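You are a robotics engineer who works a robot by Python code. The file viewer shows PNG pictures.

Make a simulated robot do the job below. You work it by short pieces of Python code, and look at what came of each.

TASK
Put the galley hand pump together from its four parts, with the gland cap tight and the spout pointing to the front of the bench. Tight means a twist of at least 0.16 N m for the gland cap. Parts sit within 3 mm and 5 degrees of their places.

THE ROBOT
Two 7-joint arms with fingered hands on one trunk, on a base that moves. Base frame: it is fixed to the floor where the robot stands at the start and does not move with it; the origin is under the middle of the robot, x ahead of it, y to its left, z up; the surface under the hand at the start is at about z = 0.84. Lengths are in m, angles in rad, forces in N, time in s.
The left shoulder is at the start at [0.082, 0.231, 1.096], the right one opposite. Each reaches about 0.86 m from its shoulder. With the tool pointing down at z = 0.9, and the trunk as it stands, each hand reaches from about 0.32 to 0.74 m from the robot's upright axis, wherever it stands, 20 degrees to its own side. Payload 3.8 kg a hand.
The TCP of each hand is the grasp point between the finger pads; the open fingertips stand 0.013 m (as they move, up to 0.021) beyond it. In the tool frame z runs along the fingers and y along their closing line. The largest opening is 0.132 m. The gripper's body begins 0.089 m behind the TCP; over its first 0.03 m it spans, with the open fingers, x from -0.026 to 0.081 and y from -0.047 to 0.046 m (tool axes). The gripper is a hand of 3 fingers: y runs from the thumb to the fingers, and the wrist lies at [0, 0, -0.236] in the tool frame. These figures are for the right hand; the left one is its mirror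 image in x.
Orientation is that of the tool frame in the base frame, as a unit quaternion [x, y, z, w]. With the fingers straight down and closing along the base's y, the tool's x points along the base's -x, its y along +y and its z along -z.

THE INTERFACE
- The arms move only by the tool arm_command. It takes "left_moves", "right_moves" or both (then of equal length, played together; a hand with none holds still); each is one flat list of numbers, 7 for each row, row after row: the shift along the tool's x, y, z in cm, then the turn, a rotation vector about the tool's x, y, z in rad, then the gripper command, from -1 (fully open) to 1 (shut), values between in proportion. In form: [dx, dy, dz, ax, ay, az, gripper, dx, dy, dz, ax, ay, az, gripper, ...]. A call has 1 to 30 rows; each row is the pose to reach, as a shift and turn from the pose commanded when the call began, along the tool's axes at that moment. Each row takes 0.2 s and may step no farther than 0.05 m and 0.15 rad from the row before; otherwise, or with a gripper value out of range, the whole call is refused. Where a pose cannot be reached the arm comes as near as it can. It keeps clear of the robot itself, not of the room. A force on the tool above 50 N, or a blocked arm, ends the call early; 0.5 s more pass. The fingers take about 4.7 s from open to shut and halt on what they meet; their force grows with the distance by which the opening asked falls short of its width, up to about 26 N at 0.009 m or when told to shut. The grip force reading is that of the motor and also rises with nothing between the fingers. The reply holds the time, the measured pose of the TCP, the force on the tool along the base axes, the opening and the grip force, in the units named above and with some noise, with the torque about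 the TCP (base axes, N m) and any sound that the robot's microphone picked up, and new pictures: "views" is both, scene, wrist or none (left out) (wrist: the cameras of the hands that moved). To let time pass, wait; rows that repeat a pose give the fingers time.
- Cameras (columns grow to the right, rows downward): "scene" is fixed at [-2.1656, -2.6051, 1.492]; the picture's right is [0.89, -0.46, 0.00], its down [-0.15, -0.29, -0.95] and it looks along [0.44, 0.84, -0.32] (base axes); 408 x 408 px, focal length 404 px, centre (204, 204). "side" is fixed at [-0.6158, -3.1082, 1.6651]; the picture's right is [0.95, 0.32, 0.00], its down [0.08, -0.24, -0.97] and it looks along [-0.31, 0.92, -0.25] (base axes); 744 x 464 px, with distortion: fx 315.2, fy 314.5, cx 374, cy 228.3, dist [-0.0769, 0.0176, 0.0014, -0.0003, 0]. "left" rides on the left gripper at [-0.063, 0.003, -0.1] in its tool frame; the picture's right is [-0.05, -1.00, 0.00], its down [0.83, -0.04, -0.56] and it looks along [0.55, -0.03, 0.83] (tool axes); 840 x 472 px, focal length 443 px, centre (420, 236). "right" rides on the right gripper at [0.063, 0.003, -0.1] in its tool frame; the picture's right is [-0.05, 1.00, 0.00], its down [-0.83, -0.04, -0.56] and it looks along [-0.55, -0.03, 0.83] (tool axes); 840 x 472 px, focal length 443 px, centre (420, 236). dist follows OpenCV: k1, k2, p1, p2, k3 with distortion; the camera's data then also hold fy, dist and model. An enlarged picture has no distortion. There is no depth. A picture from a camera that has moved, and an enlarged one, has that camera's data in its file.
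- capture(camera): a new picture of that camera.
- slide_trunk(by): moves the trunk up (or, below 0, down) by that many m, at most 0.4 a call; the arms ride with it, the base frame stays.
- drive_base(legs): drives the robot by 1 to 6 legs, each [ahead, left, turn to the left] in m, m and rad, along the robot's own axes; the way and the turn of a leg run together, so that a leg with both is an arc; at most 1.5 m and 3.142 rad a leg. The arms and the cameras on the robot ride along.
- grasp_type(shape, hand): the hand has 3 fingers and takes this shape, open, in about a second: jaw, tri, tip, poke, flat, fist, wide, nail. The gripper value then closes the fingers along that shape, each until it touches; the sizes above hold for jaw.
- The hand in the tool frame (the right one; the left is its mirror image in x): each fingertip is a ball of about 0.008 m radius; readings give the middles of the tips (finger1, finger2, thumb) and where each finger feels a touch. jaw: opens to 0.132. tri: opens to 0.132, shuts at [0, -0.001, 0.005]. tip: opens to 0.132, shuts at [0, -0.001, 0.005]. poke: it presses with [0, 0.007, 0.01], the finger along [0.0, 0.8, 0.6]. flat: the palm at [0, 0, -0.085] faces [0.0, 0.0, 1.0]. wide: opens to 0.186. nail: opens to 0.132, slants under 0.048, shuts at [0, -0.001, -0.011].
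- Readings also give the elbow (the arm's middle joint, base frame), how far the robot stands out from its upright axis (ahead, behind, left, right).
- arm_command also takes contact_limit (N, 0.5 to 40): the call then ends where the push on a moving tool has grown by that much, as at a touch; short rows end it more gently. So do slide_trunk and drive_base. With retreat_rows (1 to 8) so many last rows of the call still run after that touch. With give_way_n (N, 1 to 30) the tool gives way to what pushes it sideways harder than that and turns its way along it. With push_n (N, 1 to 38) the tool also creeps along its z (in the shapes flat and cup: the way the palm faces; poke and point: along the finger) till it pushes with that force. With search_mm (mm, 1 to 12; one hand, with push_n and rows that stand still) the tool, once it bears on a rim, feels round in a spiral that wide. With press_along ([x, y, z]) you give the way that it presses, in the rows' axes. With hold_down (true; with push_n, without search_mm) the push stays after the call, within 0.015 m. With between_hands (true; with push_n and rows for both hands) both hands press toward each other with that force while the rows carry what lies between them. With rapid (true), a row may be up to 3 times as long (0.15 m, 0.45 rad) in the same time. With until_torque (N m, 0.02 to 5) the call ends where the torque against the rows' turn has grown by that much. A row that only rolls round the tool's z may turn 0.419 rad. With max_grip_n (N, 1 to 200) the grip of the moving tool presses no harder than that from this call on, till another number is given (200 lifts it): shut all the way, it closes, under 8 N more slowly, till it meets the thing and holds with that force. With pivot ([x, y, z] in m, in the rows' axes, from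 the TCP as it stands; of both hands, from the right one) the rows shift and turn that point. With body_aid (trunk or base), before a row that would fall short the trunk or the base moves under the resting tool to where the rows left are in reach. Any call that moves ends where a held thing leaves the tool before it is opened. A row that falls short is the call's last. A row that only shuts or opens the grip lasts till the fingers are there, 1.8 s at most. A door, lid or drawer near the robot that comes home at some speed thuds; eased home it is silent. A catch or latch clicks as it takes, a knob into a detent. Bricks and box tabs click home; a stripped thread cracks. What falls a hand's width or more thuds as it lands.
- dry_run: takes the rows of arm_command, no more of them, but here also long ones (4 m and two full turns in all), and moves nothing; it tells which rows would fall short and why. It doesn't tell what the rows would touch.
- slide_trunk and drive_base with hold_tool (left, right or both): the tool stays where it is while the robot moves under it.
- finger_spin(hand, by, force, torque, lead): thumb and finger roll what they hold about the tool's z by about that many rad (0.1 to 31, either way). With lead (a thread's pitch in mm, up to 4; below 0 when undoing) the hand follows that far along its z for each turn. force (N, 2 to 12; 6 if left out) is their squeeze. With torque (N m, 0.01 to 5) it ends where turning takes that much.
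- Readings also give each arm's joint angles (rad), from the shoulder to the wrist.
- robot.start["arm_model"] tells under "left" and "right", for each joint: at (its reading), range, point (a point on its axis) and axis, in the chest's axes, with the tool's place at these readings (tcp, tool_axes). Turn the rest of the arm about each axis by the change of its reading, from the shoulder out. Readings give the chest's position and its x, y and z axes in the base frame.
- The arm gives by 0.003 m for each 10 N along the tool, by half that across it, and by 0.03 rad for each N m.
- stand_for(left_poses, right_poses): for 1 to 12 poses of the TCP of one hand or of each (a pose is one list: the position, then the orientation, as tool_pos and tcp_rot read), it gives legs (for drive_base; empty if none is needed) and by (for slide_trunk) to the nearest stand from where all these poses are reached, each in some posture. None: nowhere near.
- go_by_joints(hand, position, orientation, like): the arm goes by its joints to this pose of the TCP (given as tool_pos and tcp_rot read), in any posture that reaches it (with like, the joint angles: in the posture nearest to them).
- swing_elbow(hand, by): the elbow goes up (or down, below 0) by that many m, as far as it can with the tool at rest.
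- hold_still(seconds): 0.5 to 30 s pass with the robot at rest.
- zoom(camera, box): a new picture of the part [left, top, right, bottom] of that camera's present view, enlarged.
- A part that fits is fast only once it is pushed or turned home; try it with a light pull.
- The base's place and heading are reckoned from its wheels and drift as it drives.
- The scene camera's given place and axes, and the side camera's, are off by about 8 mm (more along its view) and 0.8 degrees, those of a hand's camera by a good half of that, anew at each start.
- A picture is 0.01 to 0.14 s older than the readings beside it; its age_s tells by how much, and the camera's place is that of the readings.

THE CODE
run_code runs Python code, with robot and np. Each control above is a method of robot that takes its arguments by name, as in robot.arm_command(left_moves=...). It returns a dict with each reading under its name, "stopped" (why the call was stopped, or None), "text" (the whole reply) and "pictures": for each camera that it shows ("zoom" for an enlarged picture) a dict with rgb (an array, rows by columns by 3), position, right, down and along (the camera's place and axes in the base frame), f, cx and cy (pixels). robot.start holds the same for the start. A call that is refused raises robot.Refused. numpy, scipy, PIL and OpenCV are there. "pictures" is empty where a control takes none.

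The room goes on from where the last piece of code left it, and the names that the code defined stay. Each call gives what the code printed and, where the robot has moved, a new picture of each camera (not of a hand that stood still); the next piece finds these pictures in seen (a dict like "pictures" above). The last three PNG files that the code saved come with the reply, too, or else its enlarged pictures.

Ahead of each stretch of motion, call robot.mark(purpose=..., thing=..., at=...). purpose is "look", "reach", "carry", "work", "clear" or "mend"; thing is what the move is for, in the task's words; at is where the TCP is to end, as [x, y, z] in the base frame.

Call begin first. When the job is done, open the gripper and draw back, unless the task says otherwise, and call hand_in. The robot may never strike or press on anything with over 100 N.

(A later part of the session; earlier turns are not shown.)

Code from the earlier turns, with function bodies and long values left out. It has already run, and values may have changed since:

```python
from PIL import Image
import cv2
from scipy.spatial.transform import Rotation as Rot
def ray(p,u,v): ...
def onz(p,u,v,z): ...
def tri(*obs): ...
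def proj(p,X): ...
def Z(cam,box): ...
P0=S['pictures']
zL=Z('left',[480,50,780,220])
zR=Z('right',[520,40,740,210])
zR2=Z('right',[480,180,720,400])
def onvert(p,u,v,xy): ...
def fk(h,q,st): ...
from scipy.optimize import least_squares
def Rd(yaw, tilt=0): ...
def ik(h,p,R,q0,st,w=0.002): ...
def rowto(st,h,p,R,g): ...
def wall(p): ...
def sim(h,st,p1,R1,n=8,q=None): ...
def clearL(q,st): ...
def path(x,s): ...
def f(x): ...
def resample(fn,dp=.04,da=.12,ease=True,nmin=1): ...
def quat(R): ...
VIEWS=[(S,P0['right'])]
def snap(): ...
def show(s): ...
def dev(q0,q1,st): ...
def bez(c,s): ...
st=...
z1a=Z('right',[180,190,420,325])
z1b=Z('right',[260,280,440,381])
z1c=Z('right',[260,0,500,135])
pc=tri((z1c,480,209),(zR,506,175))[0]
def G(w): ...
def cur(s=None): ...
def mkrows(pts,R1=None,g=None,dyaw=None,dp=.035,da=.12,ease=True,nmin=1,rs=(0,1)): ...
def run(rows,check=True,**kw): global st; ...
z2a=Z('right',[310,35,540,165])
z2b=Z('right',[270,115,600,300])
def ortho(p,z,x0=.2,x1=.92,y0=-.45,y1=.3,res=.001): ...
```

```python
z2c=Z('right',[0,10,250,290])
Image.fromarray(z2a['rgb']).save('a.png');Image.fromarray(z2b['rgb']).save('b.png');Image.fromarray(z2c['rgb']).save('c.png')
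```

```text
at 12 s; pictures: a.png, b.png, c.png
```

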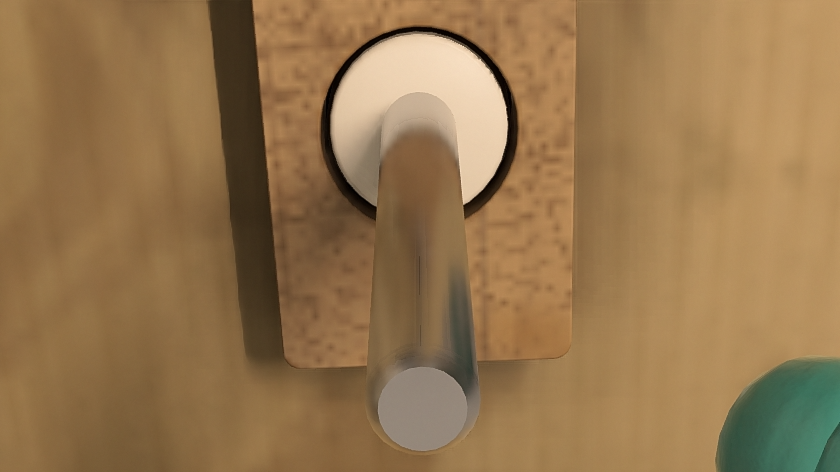

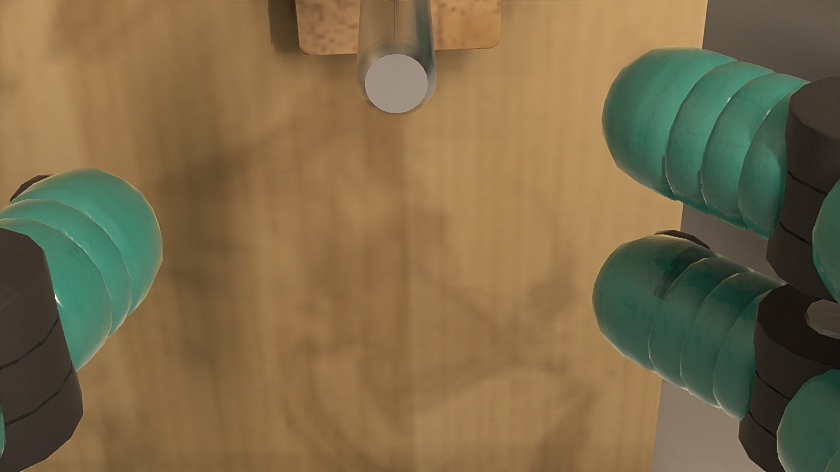

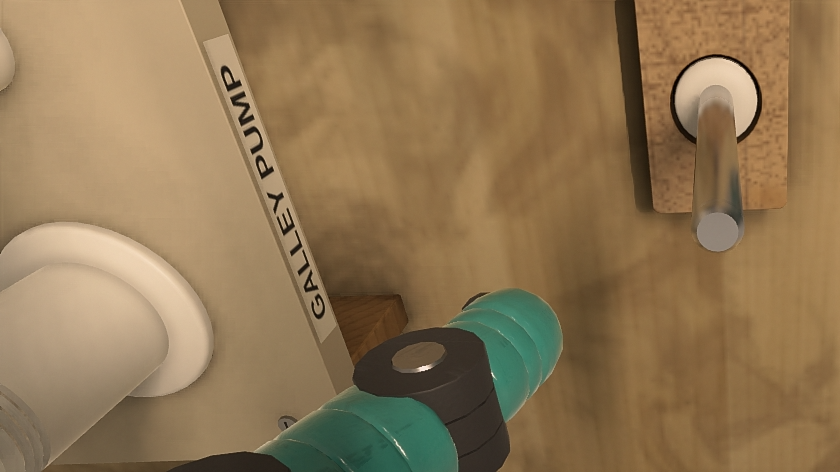

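```python
from scipy.ndimage import gaussian_filter
def corr(p,c):
    Rc=np.array([p['right'],p['down'],p['along']]).T
    R2=Rc@Rot.from_rotvec(c[3:6]).as_matrix()
    o=dict(p);o['position']=np.array(p['position'])+Rc@c[:3];o['right'],o['down'],o['along']=R2.T;return o
def hp(im):
    g=np.log(im.astype(np.float32).mean(2)+5);return (gaussian_filter(g,1.2)-gaussian_filter(g,7)).astype(np.float32)
def woodmask(im):
    f=im.astype(float)+1
    m=(f[...,0]>105)&(f[...,2]/f[...,0]<.6)&(f[...,1]/f[...,0]>.72)&(f[...,1]/f[...,0]<.92)
    return m
def matches(pa,pb,z=.84,h=20,sr=16,th=.72,step=28):
    A=ortho(pa,z);B=ortho(pb,z);a=hp(A);b=hp(B);ma=woodmask(A);mb=woodmask(B);out=[]
    for i in range(h+sr,A.shape[0]-h-sr-1,step):
        for j in range(h+sr,A.shape[1]-h-sr-1,step):
            if ma[i-h-4:i+h+5,j-h-4:j+h+5].mean()<.995: continue
            r=cv2.matchTemplate(b[i-h-sr:i+h+sr+1,j-h-sr:j+h+sr+1],a[i-h:i+h+1,j-h:j+h+1],cv2.TM_CCOEFF_NORMED)
            k,l=np.unravel_index(r.argmax(),r.shape)
            if r.max()<th or min(k,l)<1 or max(k,l)>2*sr-1: continue
            I=i+k-sr;J=j+l-sr
            if mb[I-h:I+h+1,J-h:J+h+1].mean()<.995: continue
            dk=(r[k-1,l]-r[k+1,l])/(2*(r[k-1,l]-2*r[k,l]+r[k+1,l]));dl=(r[k,l-1]-r[k,l+1])/(2*(r[k,l-1]-2*r[k,l]+r[k,l+1]))
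            out.append((proj(pa,[.92-i*.001,.3-j*.001,z]),proj(pb,[.92-(I+dk)*.001,.3-(J+dl)*.001,z])))
    return out
V=lambda i:VIEWS[i][1] if i!='L' else P0['left']
OBS={
'piston':[('L',zL,182,187),(0,zR,506,175),(1,z1c,480,209),(2,z2a,419,121)],
'rodtop':[('L',zL,298,357),(1,z1c,714,336),(2,z2a,422.5,409)],
'rscrewL':[('L',zL,89,161),(0,zR,594,196),(1,z1c,576,299)],
'rscrewR':[('L',zL,478,288),(0,zR,231,118)],
'dscrew1':[(0,zR2,331,156),(1,z1a,181,52)],
'dscrew2':[(1,z1a,740,308),(2,z2c,287,424)],
'socket':[(0,zR2,362,251),(1,z1a,210,306)],
'lab1':[(0,zR2,403,130),(1,z1a,369,33),(2,z2c,203,41)],
'lab2':[(1,z1a,696,198),(2,z2c,320,344)],
'bcorner':[('L',V('L'),286,123),(1,V(1),571,119.5),(2,V(2),522.5,313)],
}
BM=[]
def addm(i,j):
    m=matches(V(i),V(j));print(i,j,len(m))
    if m: BM.append((i,j,np.array([a for a,b in m]),np.array([b for a,b in m])))
for i,j in [(0,1),(1,2),(0,2),(1,'L'),(2,'L'),(0,'L')]: addm(i,j)
TIPS=[(2,z2b,[(677,121),(658,300),(90,241)])]
def onzv(p,uv,z):
    uv=np.array(uv,float)
    d=p['along']+np.outer((uv[:,0]-p['cx'])/p['f'],p['right'])+np.outer((uv[:,1]-p['cy'])/p['f'],p['down'])
    return p['position']+d*((z-p['position'][2])/d[:,2])[:,None]
def BA(usetips=True):
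    global CR,CV,PT,ZB
    ids=sorted({o[0] for v in OBS.values() for o in v if o[0]!='L'}|{a for b in BM for a in b[:2] if a!='L'})
    names=list(OBS)
    def un(x):
        cv={i:x[:6]+x[13+6*k:19+6*k] for k,i in enumerate(ids)};cv['L']=x[6:12];return cv
    def f(x,rep=False):
        cv=un(x);r=[x[:12]/np.tile([.004]*3+[.008]*3,2),x[13:13+6*len(ids)]/np.tile([.0004]*3+[.001]*3,len(ids))]
        X=x[13+6*len(ids):].reshape(-1,3)
        for n,P in zip(names,X):
            e=[]
            for i,p,u,v in OBS[n]:
                e.append((proj(corr(p,cv[i]),P)-[u,v])/1.2)
            r+=e
            if rep: print(n,P,np.abs(e).max().round(1))
        for i,j,a,b in BM:
            e=(onzv(corr(V(i),cv[i]),a,x[12])-onzv(corr(V(j),cv[j]),b,x[12]))[:,:2].ravel()/.0005;r.append(e)
            if rep: print(i,j,np.median(np.abs(e)).round(2))
        for i,p,uv in TIPS:
            s=VIEWS[i][0];pp,RR=cur(s)
            e=(proj(corr(p,x[:6]),pp+np.array(s['right_fingertips'])@RR.T)-uv)/p['f']*.12/.001
            if usetips:r.append(e.ravel())
            if rep: print('tips mm',e.round(1).tolist())
        return np.concatenate(r)
    x0=np.r_[np.zeros(12),.84,np.zeros(6*len(ids)),np.concatenate([tri(*[o[1:] for o in OBS[n]])[0] for n in names])]
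    s=least_squares(f,x0,loss='soft_l1',x_scale=.001);f(s.x,True)
    sd=np.sqrt(np.diag(np.linalg.inv(s.jac.T@s.jac)))
    CR=s.x[:6];CV=un(s.x);PT=dict(zip(names,s.x[13+6*len(ids):].reshape(-1,3)));ZB=s.x[12]
    print('CR',CR,'sd',sd[:6],'CL',s.x[6:12],'z',s.x[12],sd[12])
BA(False);BA(True)
```

```text
0 1 19
1 2 15
0 2 4
1 L 2
2 L 1
0 L 2
piston [0.4129 0.0546 0.857 ] 2.4
rodtop [0.4131 0.0546 0.9716] 0.9
rscrewL [0.4215 0.0855 0.8612] 1.7
rscrewR [ 0.3866 -0.0449  0.8613] 0.2
dscrew1 [ 0.5399 -0.0463  0.9239] 0.3
dscrew2 [0.5772 0.0965 0.925 ] 0.2
socket [ 0.5847 -0.0307  0.9419] 0.2
lab1 [ 0.5291 -0.0123  0.9195] 0.7
lab2 [0.5513 0.074  0.9211] 0.0
bcorner [0.3921 0.2796 0.8416] 0.3
0 1 0.21
1 2 0.29
0 2 0.24
1 L 0.36
2 L 0.25
0 L 0.43
tips mm [[1.0, 1.3], [1.1, 1.6], [-0.4, 1.5]]
CR [ 0.0015  0.0011 -0.0028 -0.0048 -0.0078  0.0026] sd [0.001  0.0011 0.0016 0.0017 0.0026 0.0028] CL [-0.0013  0.0001  0.0115 -0.007  -0.0019  0.0035] z 0.8416172156030286 0.002279615655147159
piston [0.413  0.0548 0.8585] 2.6
rodtop [0.4132 0.055  0.973 ] 0.7
rscrewL [0.4216 0.0858 0.8628] 1.7
rscrewR [ 0.3867 -0.0446  0.8628] 0.1
dscrew1 [ 0.5401 -0.0462  0.9256] 0.4
dscrew2 [0.5775 0.0968 0.9265] 0.1
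socket [ 0.5848 -0.0306  0.9436] 0.3
lab1 [ 0.5294 -0.0121  0.9211] 0.7
lab2 [0.5516 0.0742 0.9226] 0.1
bcorner [0.3923 0.2796 0.8436] 0.3
0 1 0.18
1 2 0.28
0 2 0.22
1 L 0.34
2 L 0.25
0 L 0.41
tips mm [[0.4, 0.2], [0.6, 0.5], [-0.3, 0.4]]
CR [ 0.0017  0.0023 -0.0042 -0.0045 -0.0077  0.0027] sd [0.0006 0.0007 0.0014 0.0018 0.0024 0.0028] CL [-0.0019  0.0006  0.0105 -0.0075 -0.0008  0.0033] z 0.8433555458538861 0.001905854308234914
at 12 s; pictures: none, as the robot has not moved
```

```python
def circ(p,uv,z,c=None):
    X=onzv(corr(p,CR if c is None else c),uv,z)[:,:2]
    s=least_squares(lambda a:np.linalg.norm(X-a[:2],axis=1)-a[2],np.r_[X.mean(0),.02]);return s.x,np.abs(s.fun).max().round(4)
print('flange',circ(z1a,[(378,388),(400,330),(450,287),(528,267),(600,292),(628,350),(617,400),(395,445)],.929))
for z in (.975,.98,.985,.99): print(z,'top',circ(z1b,[(289,370),(310,312),(370,263),(440,248),(495,263),(519,305),(500,362),(440,410),(365,427),(310,410)],z))
Rg=Rd(76)
pg=np.array([.4131,.0548,.961])-.0025*Rg[:,1]
robot.mark(purpose='reach',thing='plunger',at=list(map(float,pg)))
rows=mkrows([pg],Rg,G(.026),dp=.015)
rows+=rows[-7:-1]+[1]+rows[-7:-1]+[1]
run(rows,max_grip_n=12);print(snap())
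z3=Z('right',[290,50,560,270])
```

```text
flange (array([0.6038, 0.0427, 0.0302]), np.float64(0.0007))
0.975 top (array([0.6209, 0.0556, 0.0197]), np.float64(0.0003))
0.98 top (array([0.6164, 0.0523, 0.0193]), np.float64(0.0003))
0.985 top (array([0.612 , 0.049 , 0.0188]), np.float64(0.0003))
0.99 top (array([0.6075, 0.0457, 0.0184]), np.float64(0.0003))
t 14.8 stopped None
right_tool_pos: [0.4167, 0.052, 0.9602]
right_tcp_rot: [-0.615, 0.788, -0.001, -0.004]
right_ft_force: [0.4, 0.1, 0.5]
right_mean force: [-0.01, 0.23, -0.06]
right_moment: [0.02, 0.02, -0.01]
right_width: 0.0
right_gripper_force: 8.1
right_shape: jaw
right_fingertips: [[0.0114, 0.003, 0.0025], [-0.0124, 0.0111, 0.006], [0.0, -0.0068, 0.0037]]
right_touch: [[0.0051, 0.0044, 0.0028], [-0.0074, 0.0076, 0.0064], [-0.0013, -0.0002, 0.0042]]
right_joint angles: [2.236, 0.616, -1.258, 1.712, -1.304, 1.644, 1.854]
right_elbow: [0.3988, -0.2467, 1.1678]
right joints allow a turn about the tool's z of: [1.222, -4.887]
robot x, y, heading: [0.0035, -0.0017, -0.003]
chest position: [0.0409, 0.0005, 1.0749]
3
at 15 s; pictures: scene, right, side, 077_zoom.png
```

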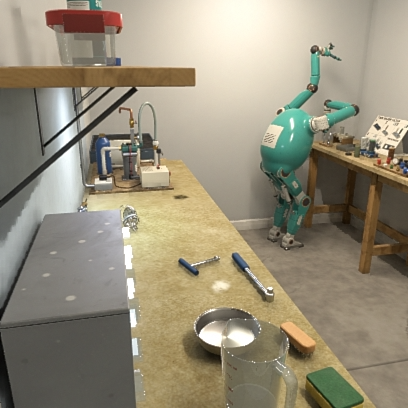

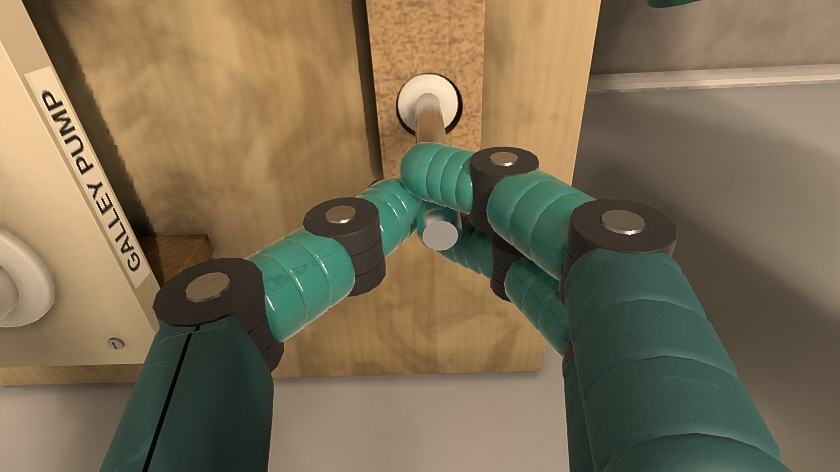

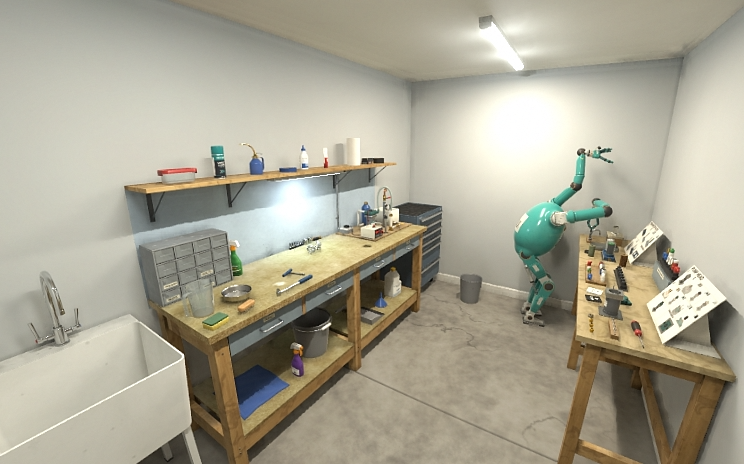

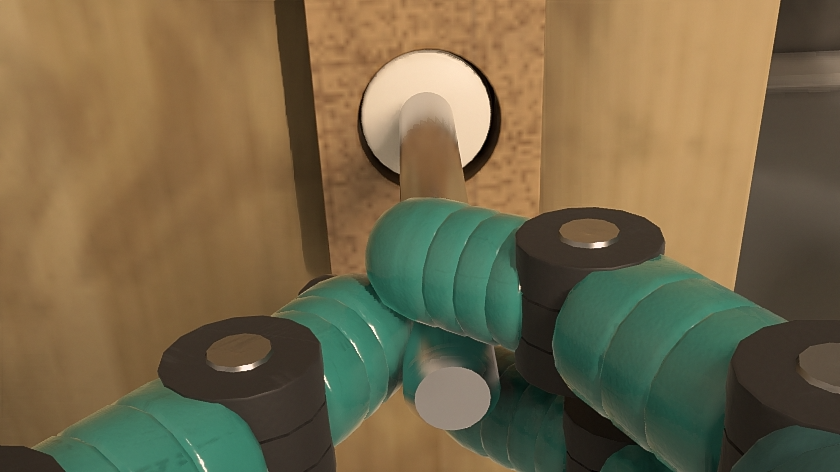

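```python
def intool(X,s=None):
    p,R=cur(s);return R.T@(np.array(X)-p)
print('piston',intool(onz(corr(z3,CR),427,116,.858)),'top',intool(onz(corr(z3,CR),452,398,.9725)))
robot.mark(purpose='carry',thing='plunger',at=[.604,.043,1.02])
p,R=cur()
run(mkrows([p+[0,0,.04]],R,1,dp=.01));print(snap())
z4=Z('right',[290,50,560,270])
```

```text
piston [-0.0019  0.004   0.1022] top [ 0.0004  0.0057 -0.0123]
t 16.2 stopped None
right_tool_pos: [0.4158, 0.0512, 1.0002]
right_tcp_rot: [-0.615, 0.788, -0.001, -0.004]
right_ft_force: [0.4, -0.9, -1.0]
right_moment: [-0.01, -0.04, -0.01]
right_width: 0.0
right_gripper_force: 11.9
right_shape: jaw
right_fingertips: [[0.0121, 0.0026, 0.0033], [-0.0123, 0.0052, 0.0041], [-0.0001, -0.0041, 0.0024]]
right_touch: [[0.0068, 0.006, 0.0005], [-0.0058, 0.0089, 0.0016], [0.0019, 0.0019, 0.0022]]
right_joint angles: [2.295, 0.623, -1.216, 1.663, -1.244, 1.707, 1.833]
right_elbow: [0.3946, -0.2409, 1.1875]
right joints allow a turn about the tool's z of: [1.222, -4.887]
robot x, y, heading: [0.0035, -0.0017, -0.003]
chest position: [0.0409, 0.0005, 1.0749]
4
at 16 s; pictures: scene, right, side, 082_zoom.png
```

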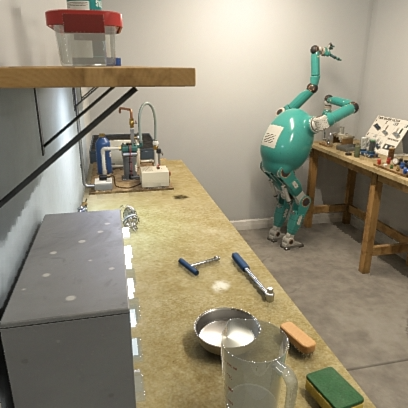

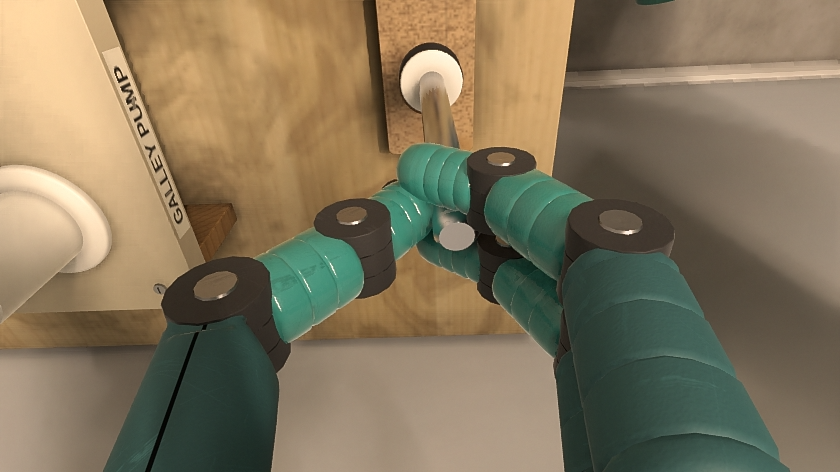

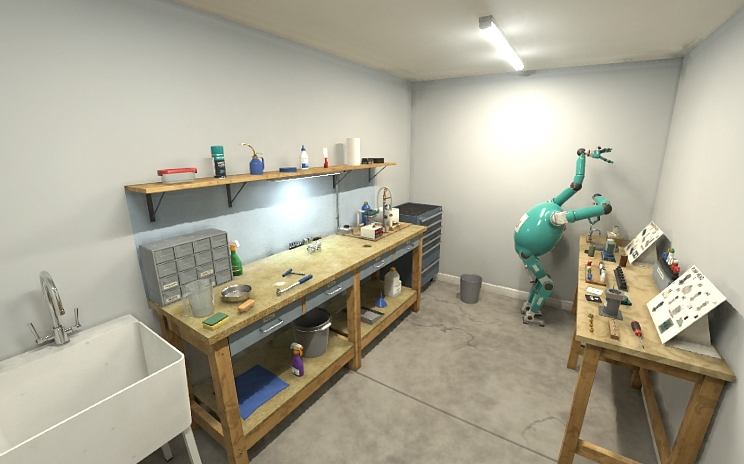

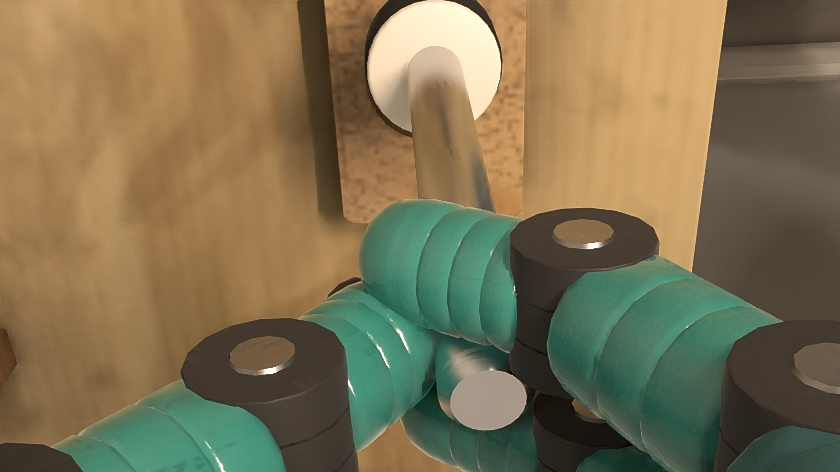

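```python
def rodpose(zz,pist,top,L=.1145,ztop=-.0123):
    p,R=cur();c=corr(zz,CR)
    o,d=ray(c,*top);o=R.T@(o-p);d=R.T@d;T=o+d*(ztop-o[2])/d[2]
    _,d=ray(c,*pist);d=R.T@d;b=d@(o-T);t=-b+np.sqrt(b*b-(o-T)@(o-T)+L*L)
    return T,o+t*d
print(rodpose(z4,(434,66),(489,400)))
st=robot.hold_still(seconds=1.0);show(st)
z5=Z('right',[290,30,560,270])
```

```text
(array([-0.0013,  0.0096, -0.0123]), array([0.0082, 0.0052, 0.1017]))
t 17.2 stopped None
right_tool_pos: [0.4158, 0.0514, 0.9998]
right_tcp_rot: [-0.615, 0.788, -0.001, -0.004]
right_ft_force: [1.0, 0.2, -0.1]
right_mean force: [0.05, -0.1, -0.65]
right_moment: [-0.02, 0.01, -0.01]
right_width: 0.0
right_gripper_force: 11.9
right_shape: jaw
right_fingertips: [[0.0121, 0.0023, 0.0033], [-0.0123, 0.0052, 0.0041], [-0.0001, -0.0041, 0.0024]]
right_touch: [-, [-0.0064, 0.0086, 0.0001], [0.002, 0.0016, 0.0013]]
right_joint angles: [2.295, 0.623, -1.216, 1.663, -1.244, 1.707, 1.833]
right_elbow: [0.3946, -0.2409, 1.1875]
robot x, y, heading: [0.0035, -0.0017, -0.003]
chest position: [0.0409, 0.0005, 1.0749]
at 17 s; pictures: scene, side, 085_zoom.png
```

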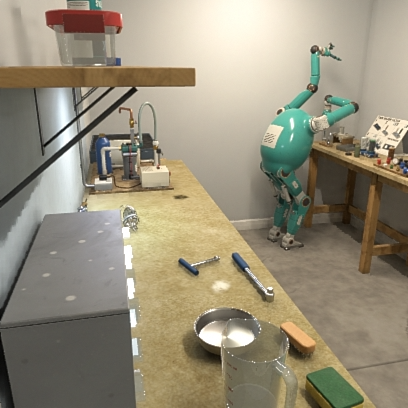

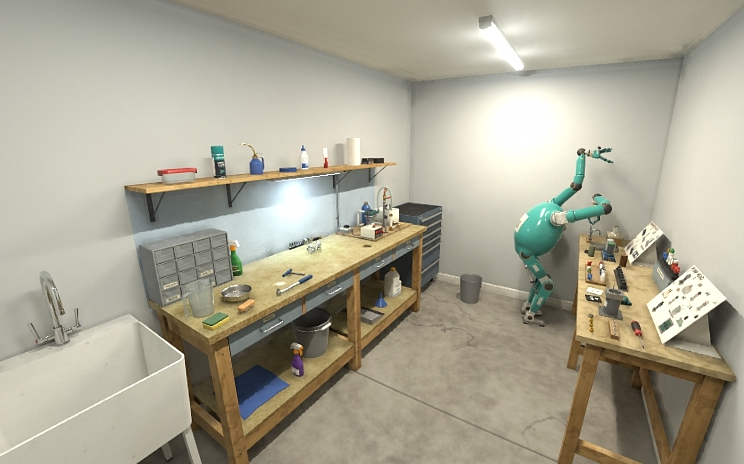

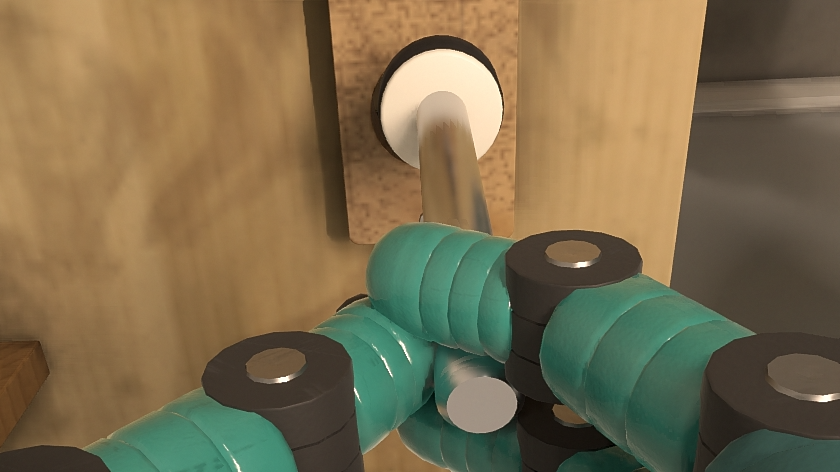

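```python
Tt,Pp=rodpose(z5,(442,107),(482,404));print(Tt,Pp)
p,R=cur()
bot=p+R@(Pp+(Pp-Tt)/.1145*.009);print(bot)
sh=np.r_[np.array([.413,.0548])-bot[:2],0];print(sh)
robot.mark(purpose='mend',thing='plunger',at=list(map(float,p+sh*.5+[0,0,-.04])))
pts=[p+sh*.5+[0,0,-.006],p+sh+[0,0,-.014],p+sh+[0,0,-.02],p+sh+[0,0,-.025],p+sh+[0,0,-.03],p+sh+[0,0,-.034]]
topw=p+R@(Tt+(Pp-Tt)*.12);sh2=np.r_[np.array([.413,.0548])-topw[:2],0]
pts+=[p+(sh+sh2)/2+[0,0,-.037],p+sh2+[0,0,-.0395]]
rows=[float(a) for q in pts for a in rowto(st,'right',q,R,1)]
run(rows,contact_limit=2.0);print(snap())
z5=Z('right',[290,30,560,270])
```

```text
[-0.001   0.0095 -0.0123] [0.0063 0.0073 0.1019]
[0.4067 0.0457 0.889 ]
[0.0063 0.0091 0.    ]
t 19.8 stopped stopped in row 8 (right hand): the force on the tool changed by as much as was asked; the commanded pose now lies on the row's line, as far along as the tool got
right_tool_pos: [0.4223, 0.0591, 0.9658]
right_tcp_rot: [-0.615, 0.788, -0.001, -0.004]
right_ft_force: [0.2, 0.1, 1.4]
right_moment: [0.03, 0.01, 0.0]
right_width: 0.0
right_gripper_force: 3.3
right_shape: jaw
right_fingertips: [[0.0117, 0.0038, 0.0037], [-0.0117, 0.0044, 0.0053], [0.0, -0.0046, 0.0028]]
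right_touch: [[0.0043, 0.022, -0.0034], [-0.0056, 0.0238, -0.0037], -]
right_joint angles: [2.246, 0.592, -1.255, 1.663, -1.302, 1.656, 1.831]
right_elbow: [0.3987, -0.2356, 1.1686]
right joints allow a turn about the tool's z of: [1.222, -4.887]
robot x, y, heading: [0.0035, -0.0017, -0.003]
chest position: [0.0408, 0.0005, 1.0749]
stopped in row 8 (right hand): the force on the tool changed by as much as was asked; the commanded pose now lies on the row's line, as far along as the tool got
5
at 20 s; pictures: scene, right, side, 090_zoom.png
```

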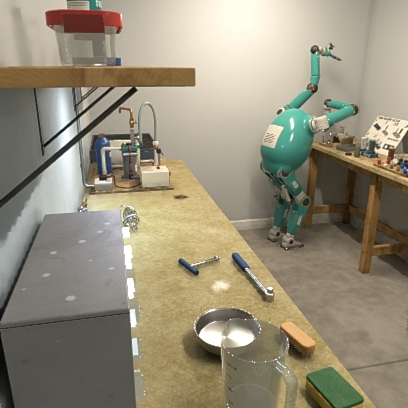

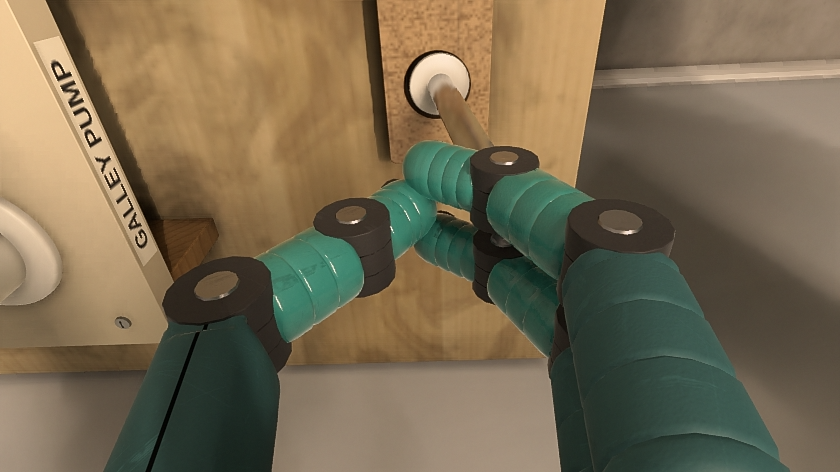

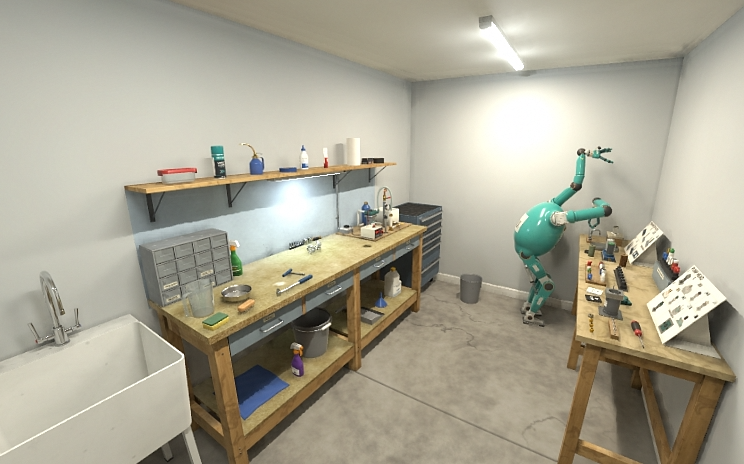

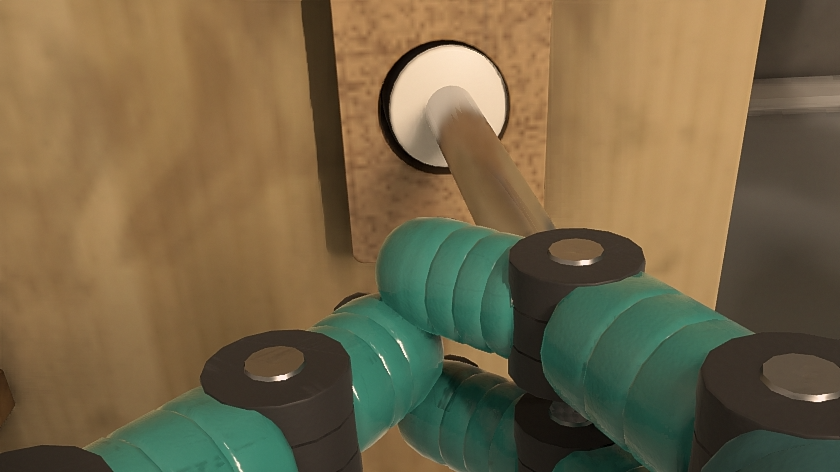

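```python
p,R=cur();Rg=Rd(76)
pg=np.array([.4131,.0548,.985])+.0055*Rg[:,0]
robot.mark(purpose='mend',thing='plunger',at=list(map(float,pg)))
rows=[]
for dz in (.003,.007,.012,.018): rows+=rowto(st,'right',p+[0,0,dz],R,1)
for s in (.3,.7,1): rows+=rowto(st,'right',(1-s)*(p+[0,0,.019])+s*pg,Rg,G(.03))
run([float(a) for a in rows]);print(snap())
z6=Z('right',[290,30,560,270])
```

```text
t 21.6 stopped None
right_tool_pos: [0.4124, 0.0492, 0.9856]
right_tcp_rot: [-0.618, 0.786, 0.0, 0.0]
right_ft_force: [-0.5, 0.2, 0.0]
right_moment: [0.02, 0.0, 0.0]
right_width: 0.0318
right_gripper_force: 0.0
right_shape: jaw
right_fingertips: [[0.0114, 0.0233, 0.0055], [-0.0119, 0.0228, 0.0051], [-0.0008, -0.0245, 0.0037]]
right_joint angles: [2.267, 0.634, -1.223, 1.716, -1.269, 1.676, 1.852]
right_elbow: [0.4002, -0.2449, 1.1816]
right joints allow a turn about the tool's z of: [1.222, -4.887]
robot x, y, heading: [0.0035, -0.0017, -0.003]
chest position: [0.0409, 0.0005, 1.0749]
6
at 22 s; pictures: scene, right, side, 095_zoom.png
```

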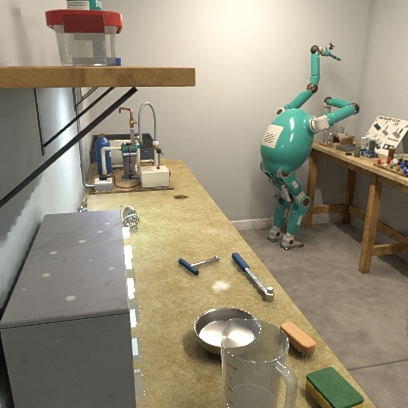

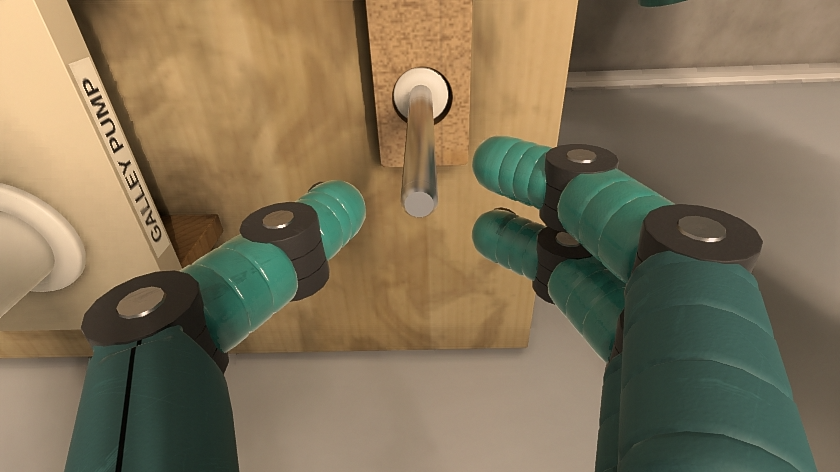

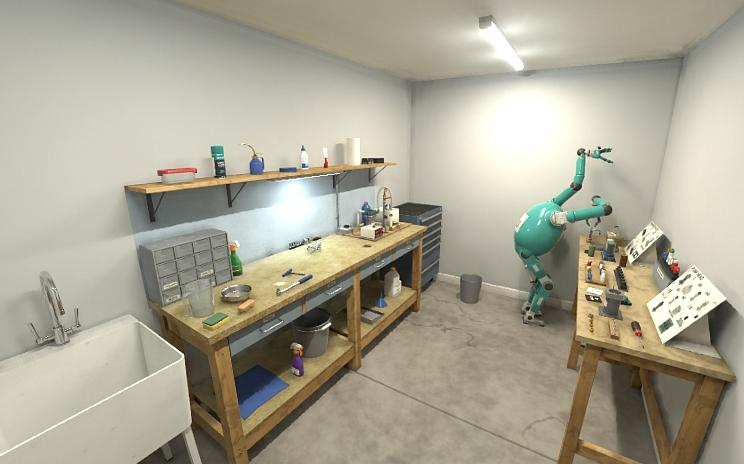

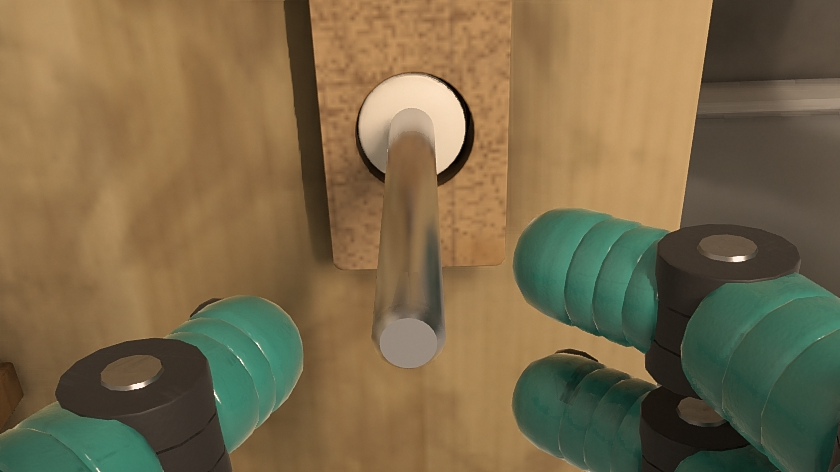

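```python
a=onz(corr(z6,CR),412,125,.858);b=onz(corr(z6,CR),408.5,343,.9725);print(a,b,intool(a),intool(b))
rod=(a+2*b)/3
pg=np.r_[rod[:2],.961]+.0061*Rg[:,0]+.0006*Rg[:,1]
robot.mark(purpose='reach',thing='plunger',at=list(map(float,pg)))
run(mkrows([pg],Rg,G(.02),dp=.01));print(pg,intool(np.r_[rod[:2],.956]))
z7=Z('right',[290,60,560,300])
```

```text
[0.414  0.0532 0.858 ] [0.4143 0.0535 0.9725] [-0.0043 -0.0006  0.1276] [-0.0046 -0.0009  0.0131]
t 22.8 stopped None
right_tool_pos: [0.4117, 0.0494, 0.9605]
right_tcp_rot: [-0.615, 0.788, 0.0, 0.001]
right_ft_force: [-0.4, 0.5, 0.1]
right_moment: [-0.01, 0.0, -0.02]
right_width: 0.0193
right_gripper_force: 0.2
right_shape: jaw
right_fingertips: [[0.0123, 0.0169, 0.0057], [-0.0124, 0.0186, 0.0046], [-0.0002, -0.0182, 0.004]]
right_joint angles: [2.229, 0.63, -1.25, 1.749, -1.309, 1.639, 1.874]
right_elbow: [0.4001, -0.2476, 1.1661]
right joints allow a turn about the tool's z of: [1.571, -4.887]
robot x, y, heading: [0.0035, -0.0017, -0.003]
chest position: [0.0409, 0.0006, 1.0749]
[0.4122 0.0476 0.961 ] [-0.0045 -0.0015  0.0045]
at 23 s; pictures: scene, right, side, 099_zoom.png
```

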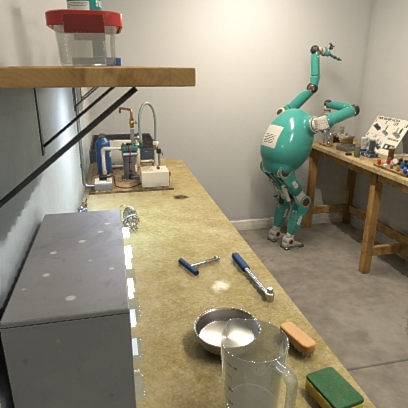

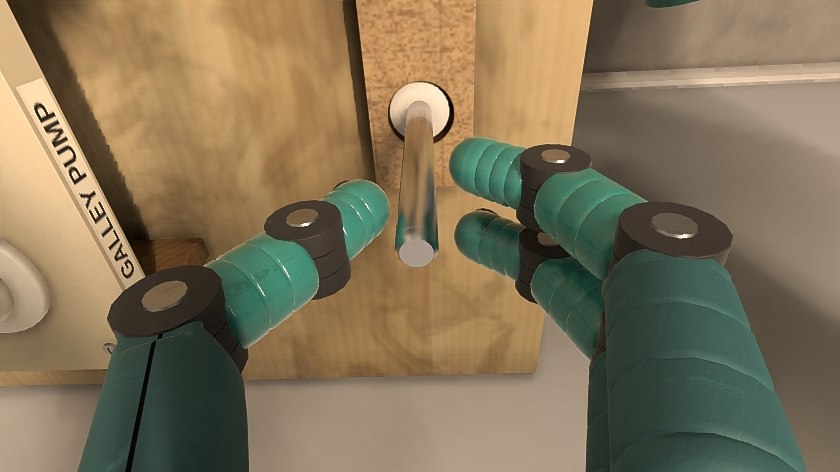

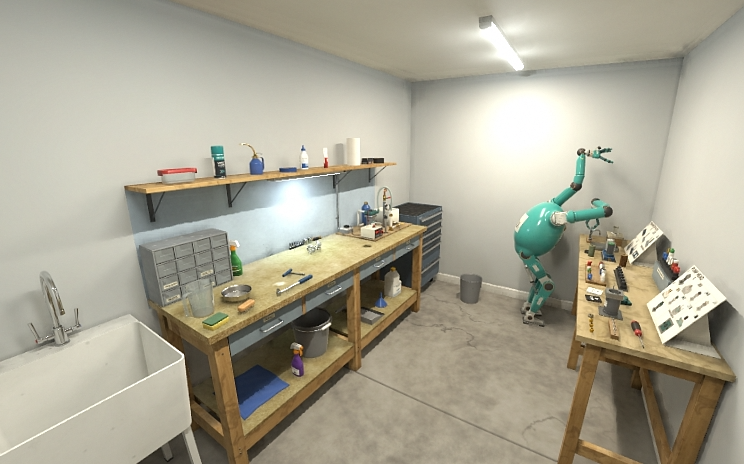

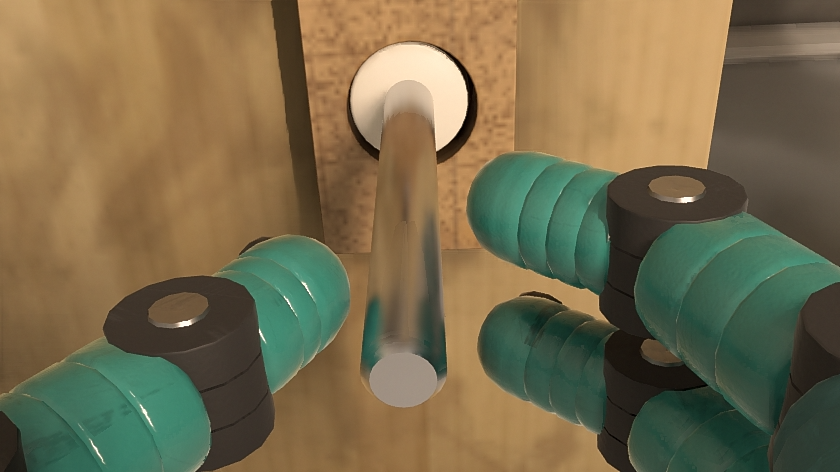

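```python
a=intool(onz(corr(z7,CR),410,99,.858));b=intool(onz(corr(z7,CR),404,379,.9725));print(a,b)
c=b+(a-b)*.15;d=c[:2]-np.array([-.0061,0.0]);print(c,d)
assert np.abs(d).max()<.003
row=[float(100*d[0]),float(100*d[1]),0,0,0,0]
run(row+[G(.02)]+row+[G(.02)]+(row+[1])*5,check=False,max_grip_n=12);print(snap())
z7=Z('right',[290,60,560,300])
```

```text
[-0.0048  0.0001  0.1025] [-0.0049 -0.0004 -0.012 ]
[-0.0049 -0.0003  0.0052] [ 0.0012 -0.0003]
t 25.8 stopped None
right_tool_pos: [0.4111, 0.0472, 0.9599]
right_tcp_rot: [-0.615, 0.788, 0.0, 0.001]
right_ft_force: [0.2, 0.1, 0.1]
right_mean force: [0.02, 0.0, 0.22]
right_moment: [-0.01, 0.02, 0.0]
right_width: 0.0012
right_gripper_force: 7.9
right_shape: jaw
right_fingertips: [[0.0113, 0.002, 0.0034], [-0.0122, 0.0115, 0.006], [-0.0005, -0.0107, 0.0038]]
right_touch: [-, [-0.0103, 0.0046, 0.006], [-0.0041, -0.0054, 0.0037]]
right_joint angles: [2.227, 0.635, -1.248, 1.758, -1.307, 1.639, 1.878]
right_elbow: [0.4019, -0.2534, 1.1664]
right joints allow a turn about the tool's z of: [1.571, -4.887]
robot x, y, heading: [0.0035, -0.0017, -0.003]
chest position: [0.0409, 0.0005, 1.0749]
7
at 26 s; pictures: scene, right, side, 103_zoom.png
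```

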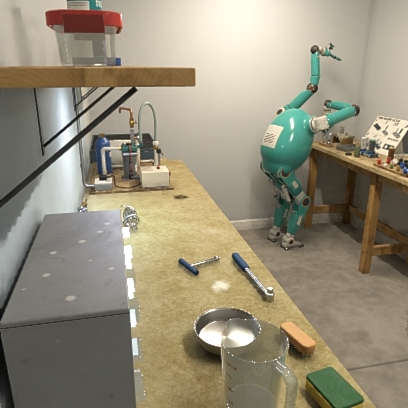

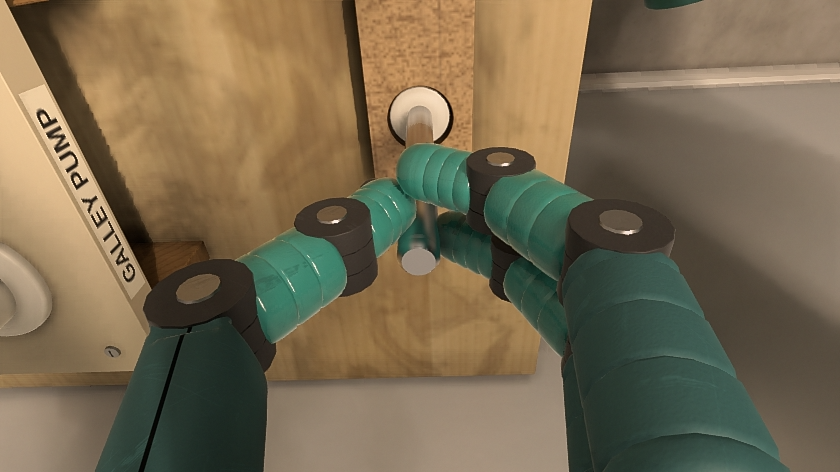

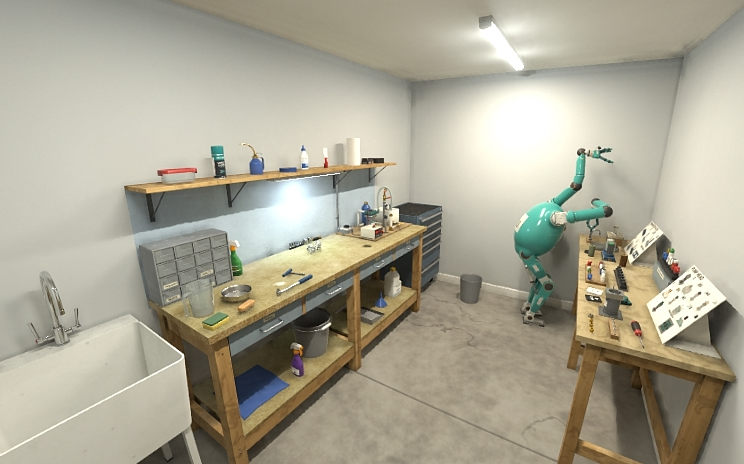

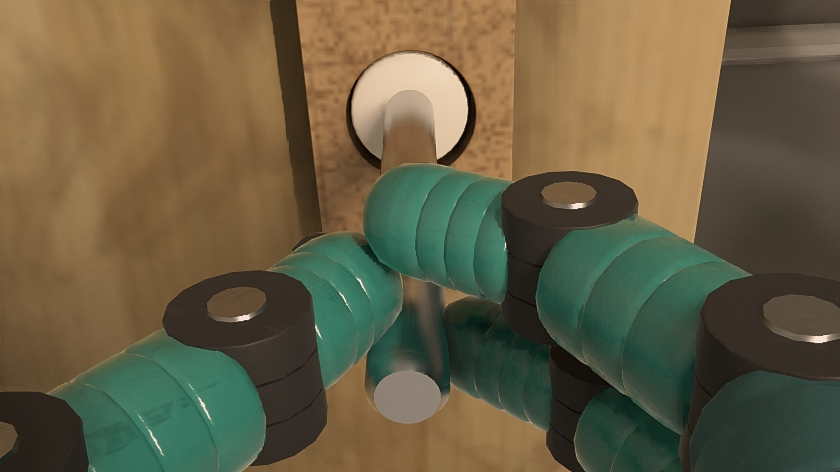

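```python
robot.mark(purpose='carry',thing='plunger',at=[.604,.043,1.02])
rows=[]
for dz in (.2,.5,.9,1.3,1.7,2.0): rows+=[0,0,-dz,0,0,0,1]
run(rows);print(snap())
z8=Z('right',[290,60,560,300])
```

```text
t 27.3 stopped None
right_tool_pos: [0.4115, 0.0462, 0.9808]
right_tcp_rot: [-0.615, 0.788, 0.001, 0.0]
right_ft_force: [0.2, 0.0, -0.7]
right_moment: [-0.01, 0.02, -0.01]
right_width: 0.0001
right_gripper_force: 12.0
right_shape: jaw
right_fingertips: [[0.012, 0.0001, 0.0022], [-0.0124, 0.0096, 0.0059], [0.0006, -0.0087, 0.0037]]
right_touch: [-, [-0.0101, 0.0046, 0.0057], [-0.0026, -0.0046, 0.0037]]
right_joint angles: [2.255, 0.644, -1.225, 1.737, -1.276, 1.669, 1.868]
right_elbow: [0.3984, -0.2496, 1.1758]
right joints allow a turn about the tool's z of: [1.222, -4.887]
robot x, y, heading: [0.0035, -0.0017, -0.003]
chest position: [0.0409, 0.0005, 1.0749]
8
at 27 s; pictures: scene, right, side, 108_zoom.png
```

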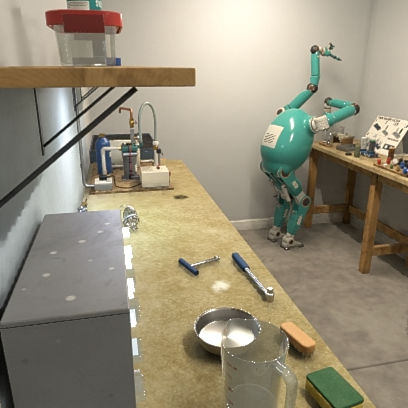

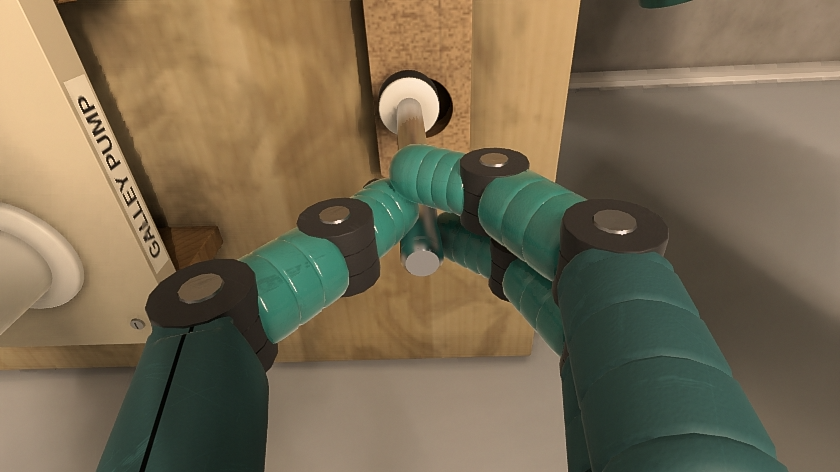

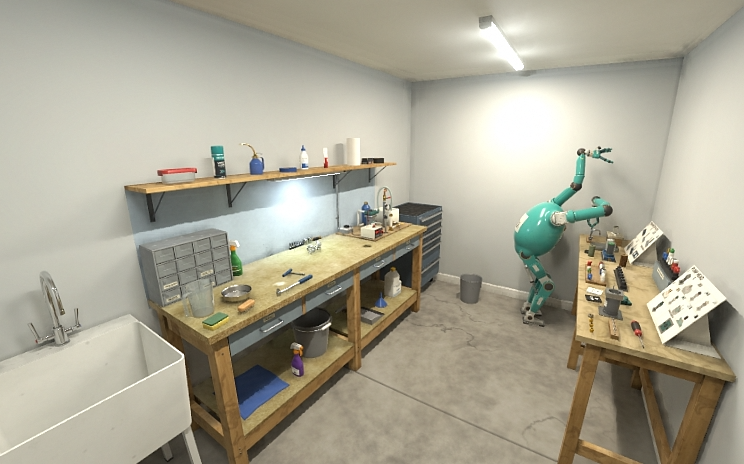

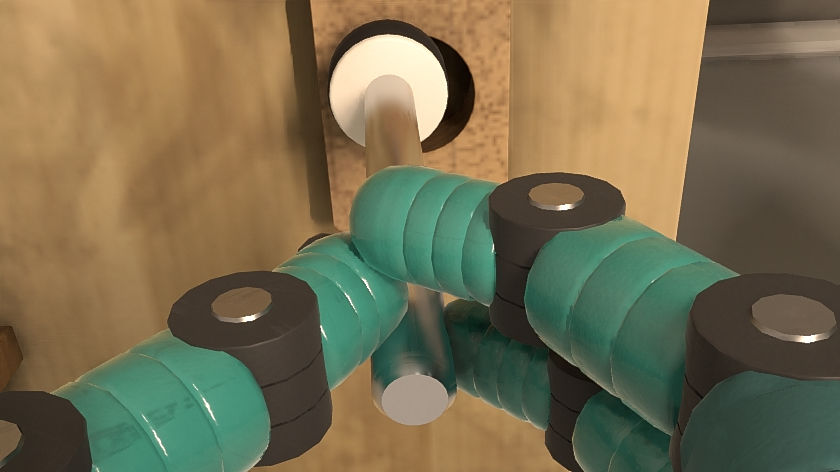

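```python
Tt,Pp=rodpose(z8,(388,93),(415,399),ztop=-.0125);print(Tt,Pp)
def dry(seq):
    rows=[float(a) for p,R in seq for a in rowto(st,'right',p,R,1)]
    return robot.dry_run(right_moves=rows)['text'].split('\n')[0]
for dx,dy in [(0,0),(.03,0),(.05,0),(.07,0),(.1,0)]:
    o=np.array([dx,dy,0])
    print(dx,dy,dry([([.41,.046,1.14]-o*0,Rd(76)),([.604,.043,1.135]-o,Rd(76)),([.604,.043,1.02]-o,Rd(76))]))
    print('   cap',dry([([.41,.046,1.1],Rd(76)),([.604,.043,1.08]-o,Rd(100)),([.4,-.2,1.05]-o,Rd(180)),([.29,-.35,.97]-o,Rd(250)),([.29,-.35,.855]-o,Rd(250))]))
```

```text
[-0.0059  0.0004 -0.0125] [-0.0019 -0.006   0.1018]
0 0 right hand would fall short: row 2, 3 (row 2: joint 6 at its end (1 is at the shoulder); short by 0.033 m and 0.0 rad; another posture of the arm reaches the last pose; with body_aid the robot looks for a place from which the rows are in reach)
   cap right hand would fall short: row 5 (row 5: joint 2, 4 at its end (1 is at the shoulder); short by 0.019 m and 0.0 rad; another posture of the arm reaches the last pose; with body_aid the robot looks for a place from which the rows are in reach)
0.03 0 right hand would fall short: row 2 (row 2: joint 6 at its end (1 is at the shoulder); short by 0.003 m and 0.0 rad; another posture of the arm reaches the last pose; with body_aid the robot looks for a place from which the rows are in reach)
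   cap right hand would fall short: row 5 (row 5: joint 2, 4 at its end (1 is at the shoulder); short by 0.113 m and 0.0 rad; the last pose is in reach with the trunk moved by 0.05 m; with body_aid the robot looks for a place from which the rows are in reach)
0.05 0 every row is in reach
   cap right hand would fall short: row 4, 5 (row 4: joint 2, 4 at its end (1 is at the shoulder); short by 0.041 m and 0.244 rad; the last pose is in reach with the trunk moved by 0.1 m; with body_aid the robot looks for a place from which the rows are in reach)
0.07 0 every row is in reach
   cap right hand would fall short: row 4, 5 (row 4: joint 4 at its end (1 is at the shoulder); short by 0.073 m and 0.436 rad; the last pose is in reach with the trunk moved by 0.1 m; with body_aid the robot looks for a place from which the rows are in reach)
0.1 0 every row is in reach
   cap right hand would fall short: row 4, 5 (row 4: joint 4 at its end (1 is at the shoulder); short by 0.085 m and 0.506 rad; the last pose is in reach with the trunk moved by 0.1 m; with body_aid the robot looks for a place from which the rows are in reach)
at 27 s; pictures: scene, side
```

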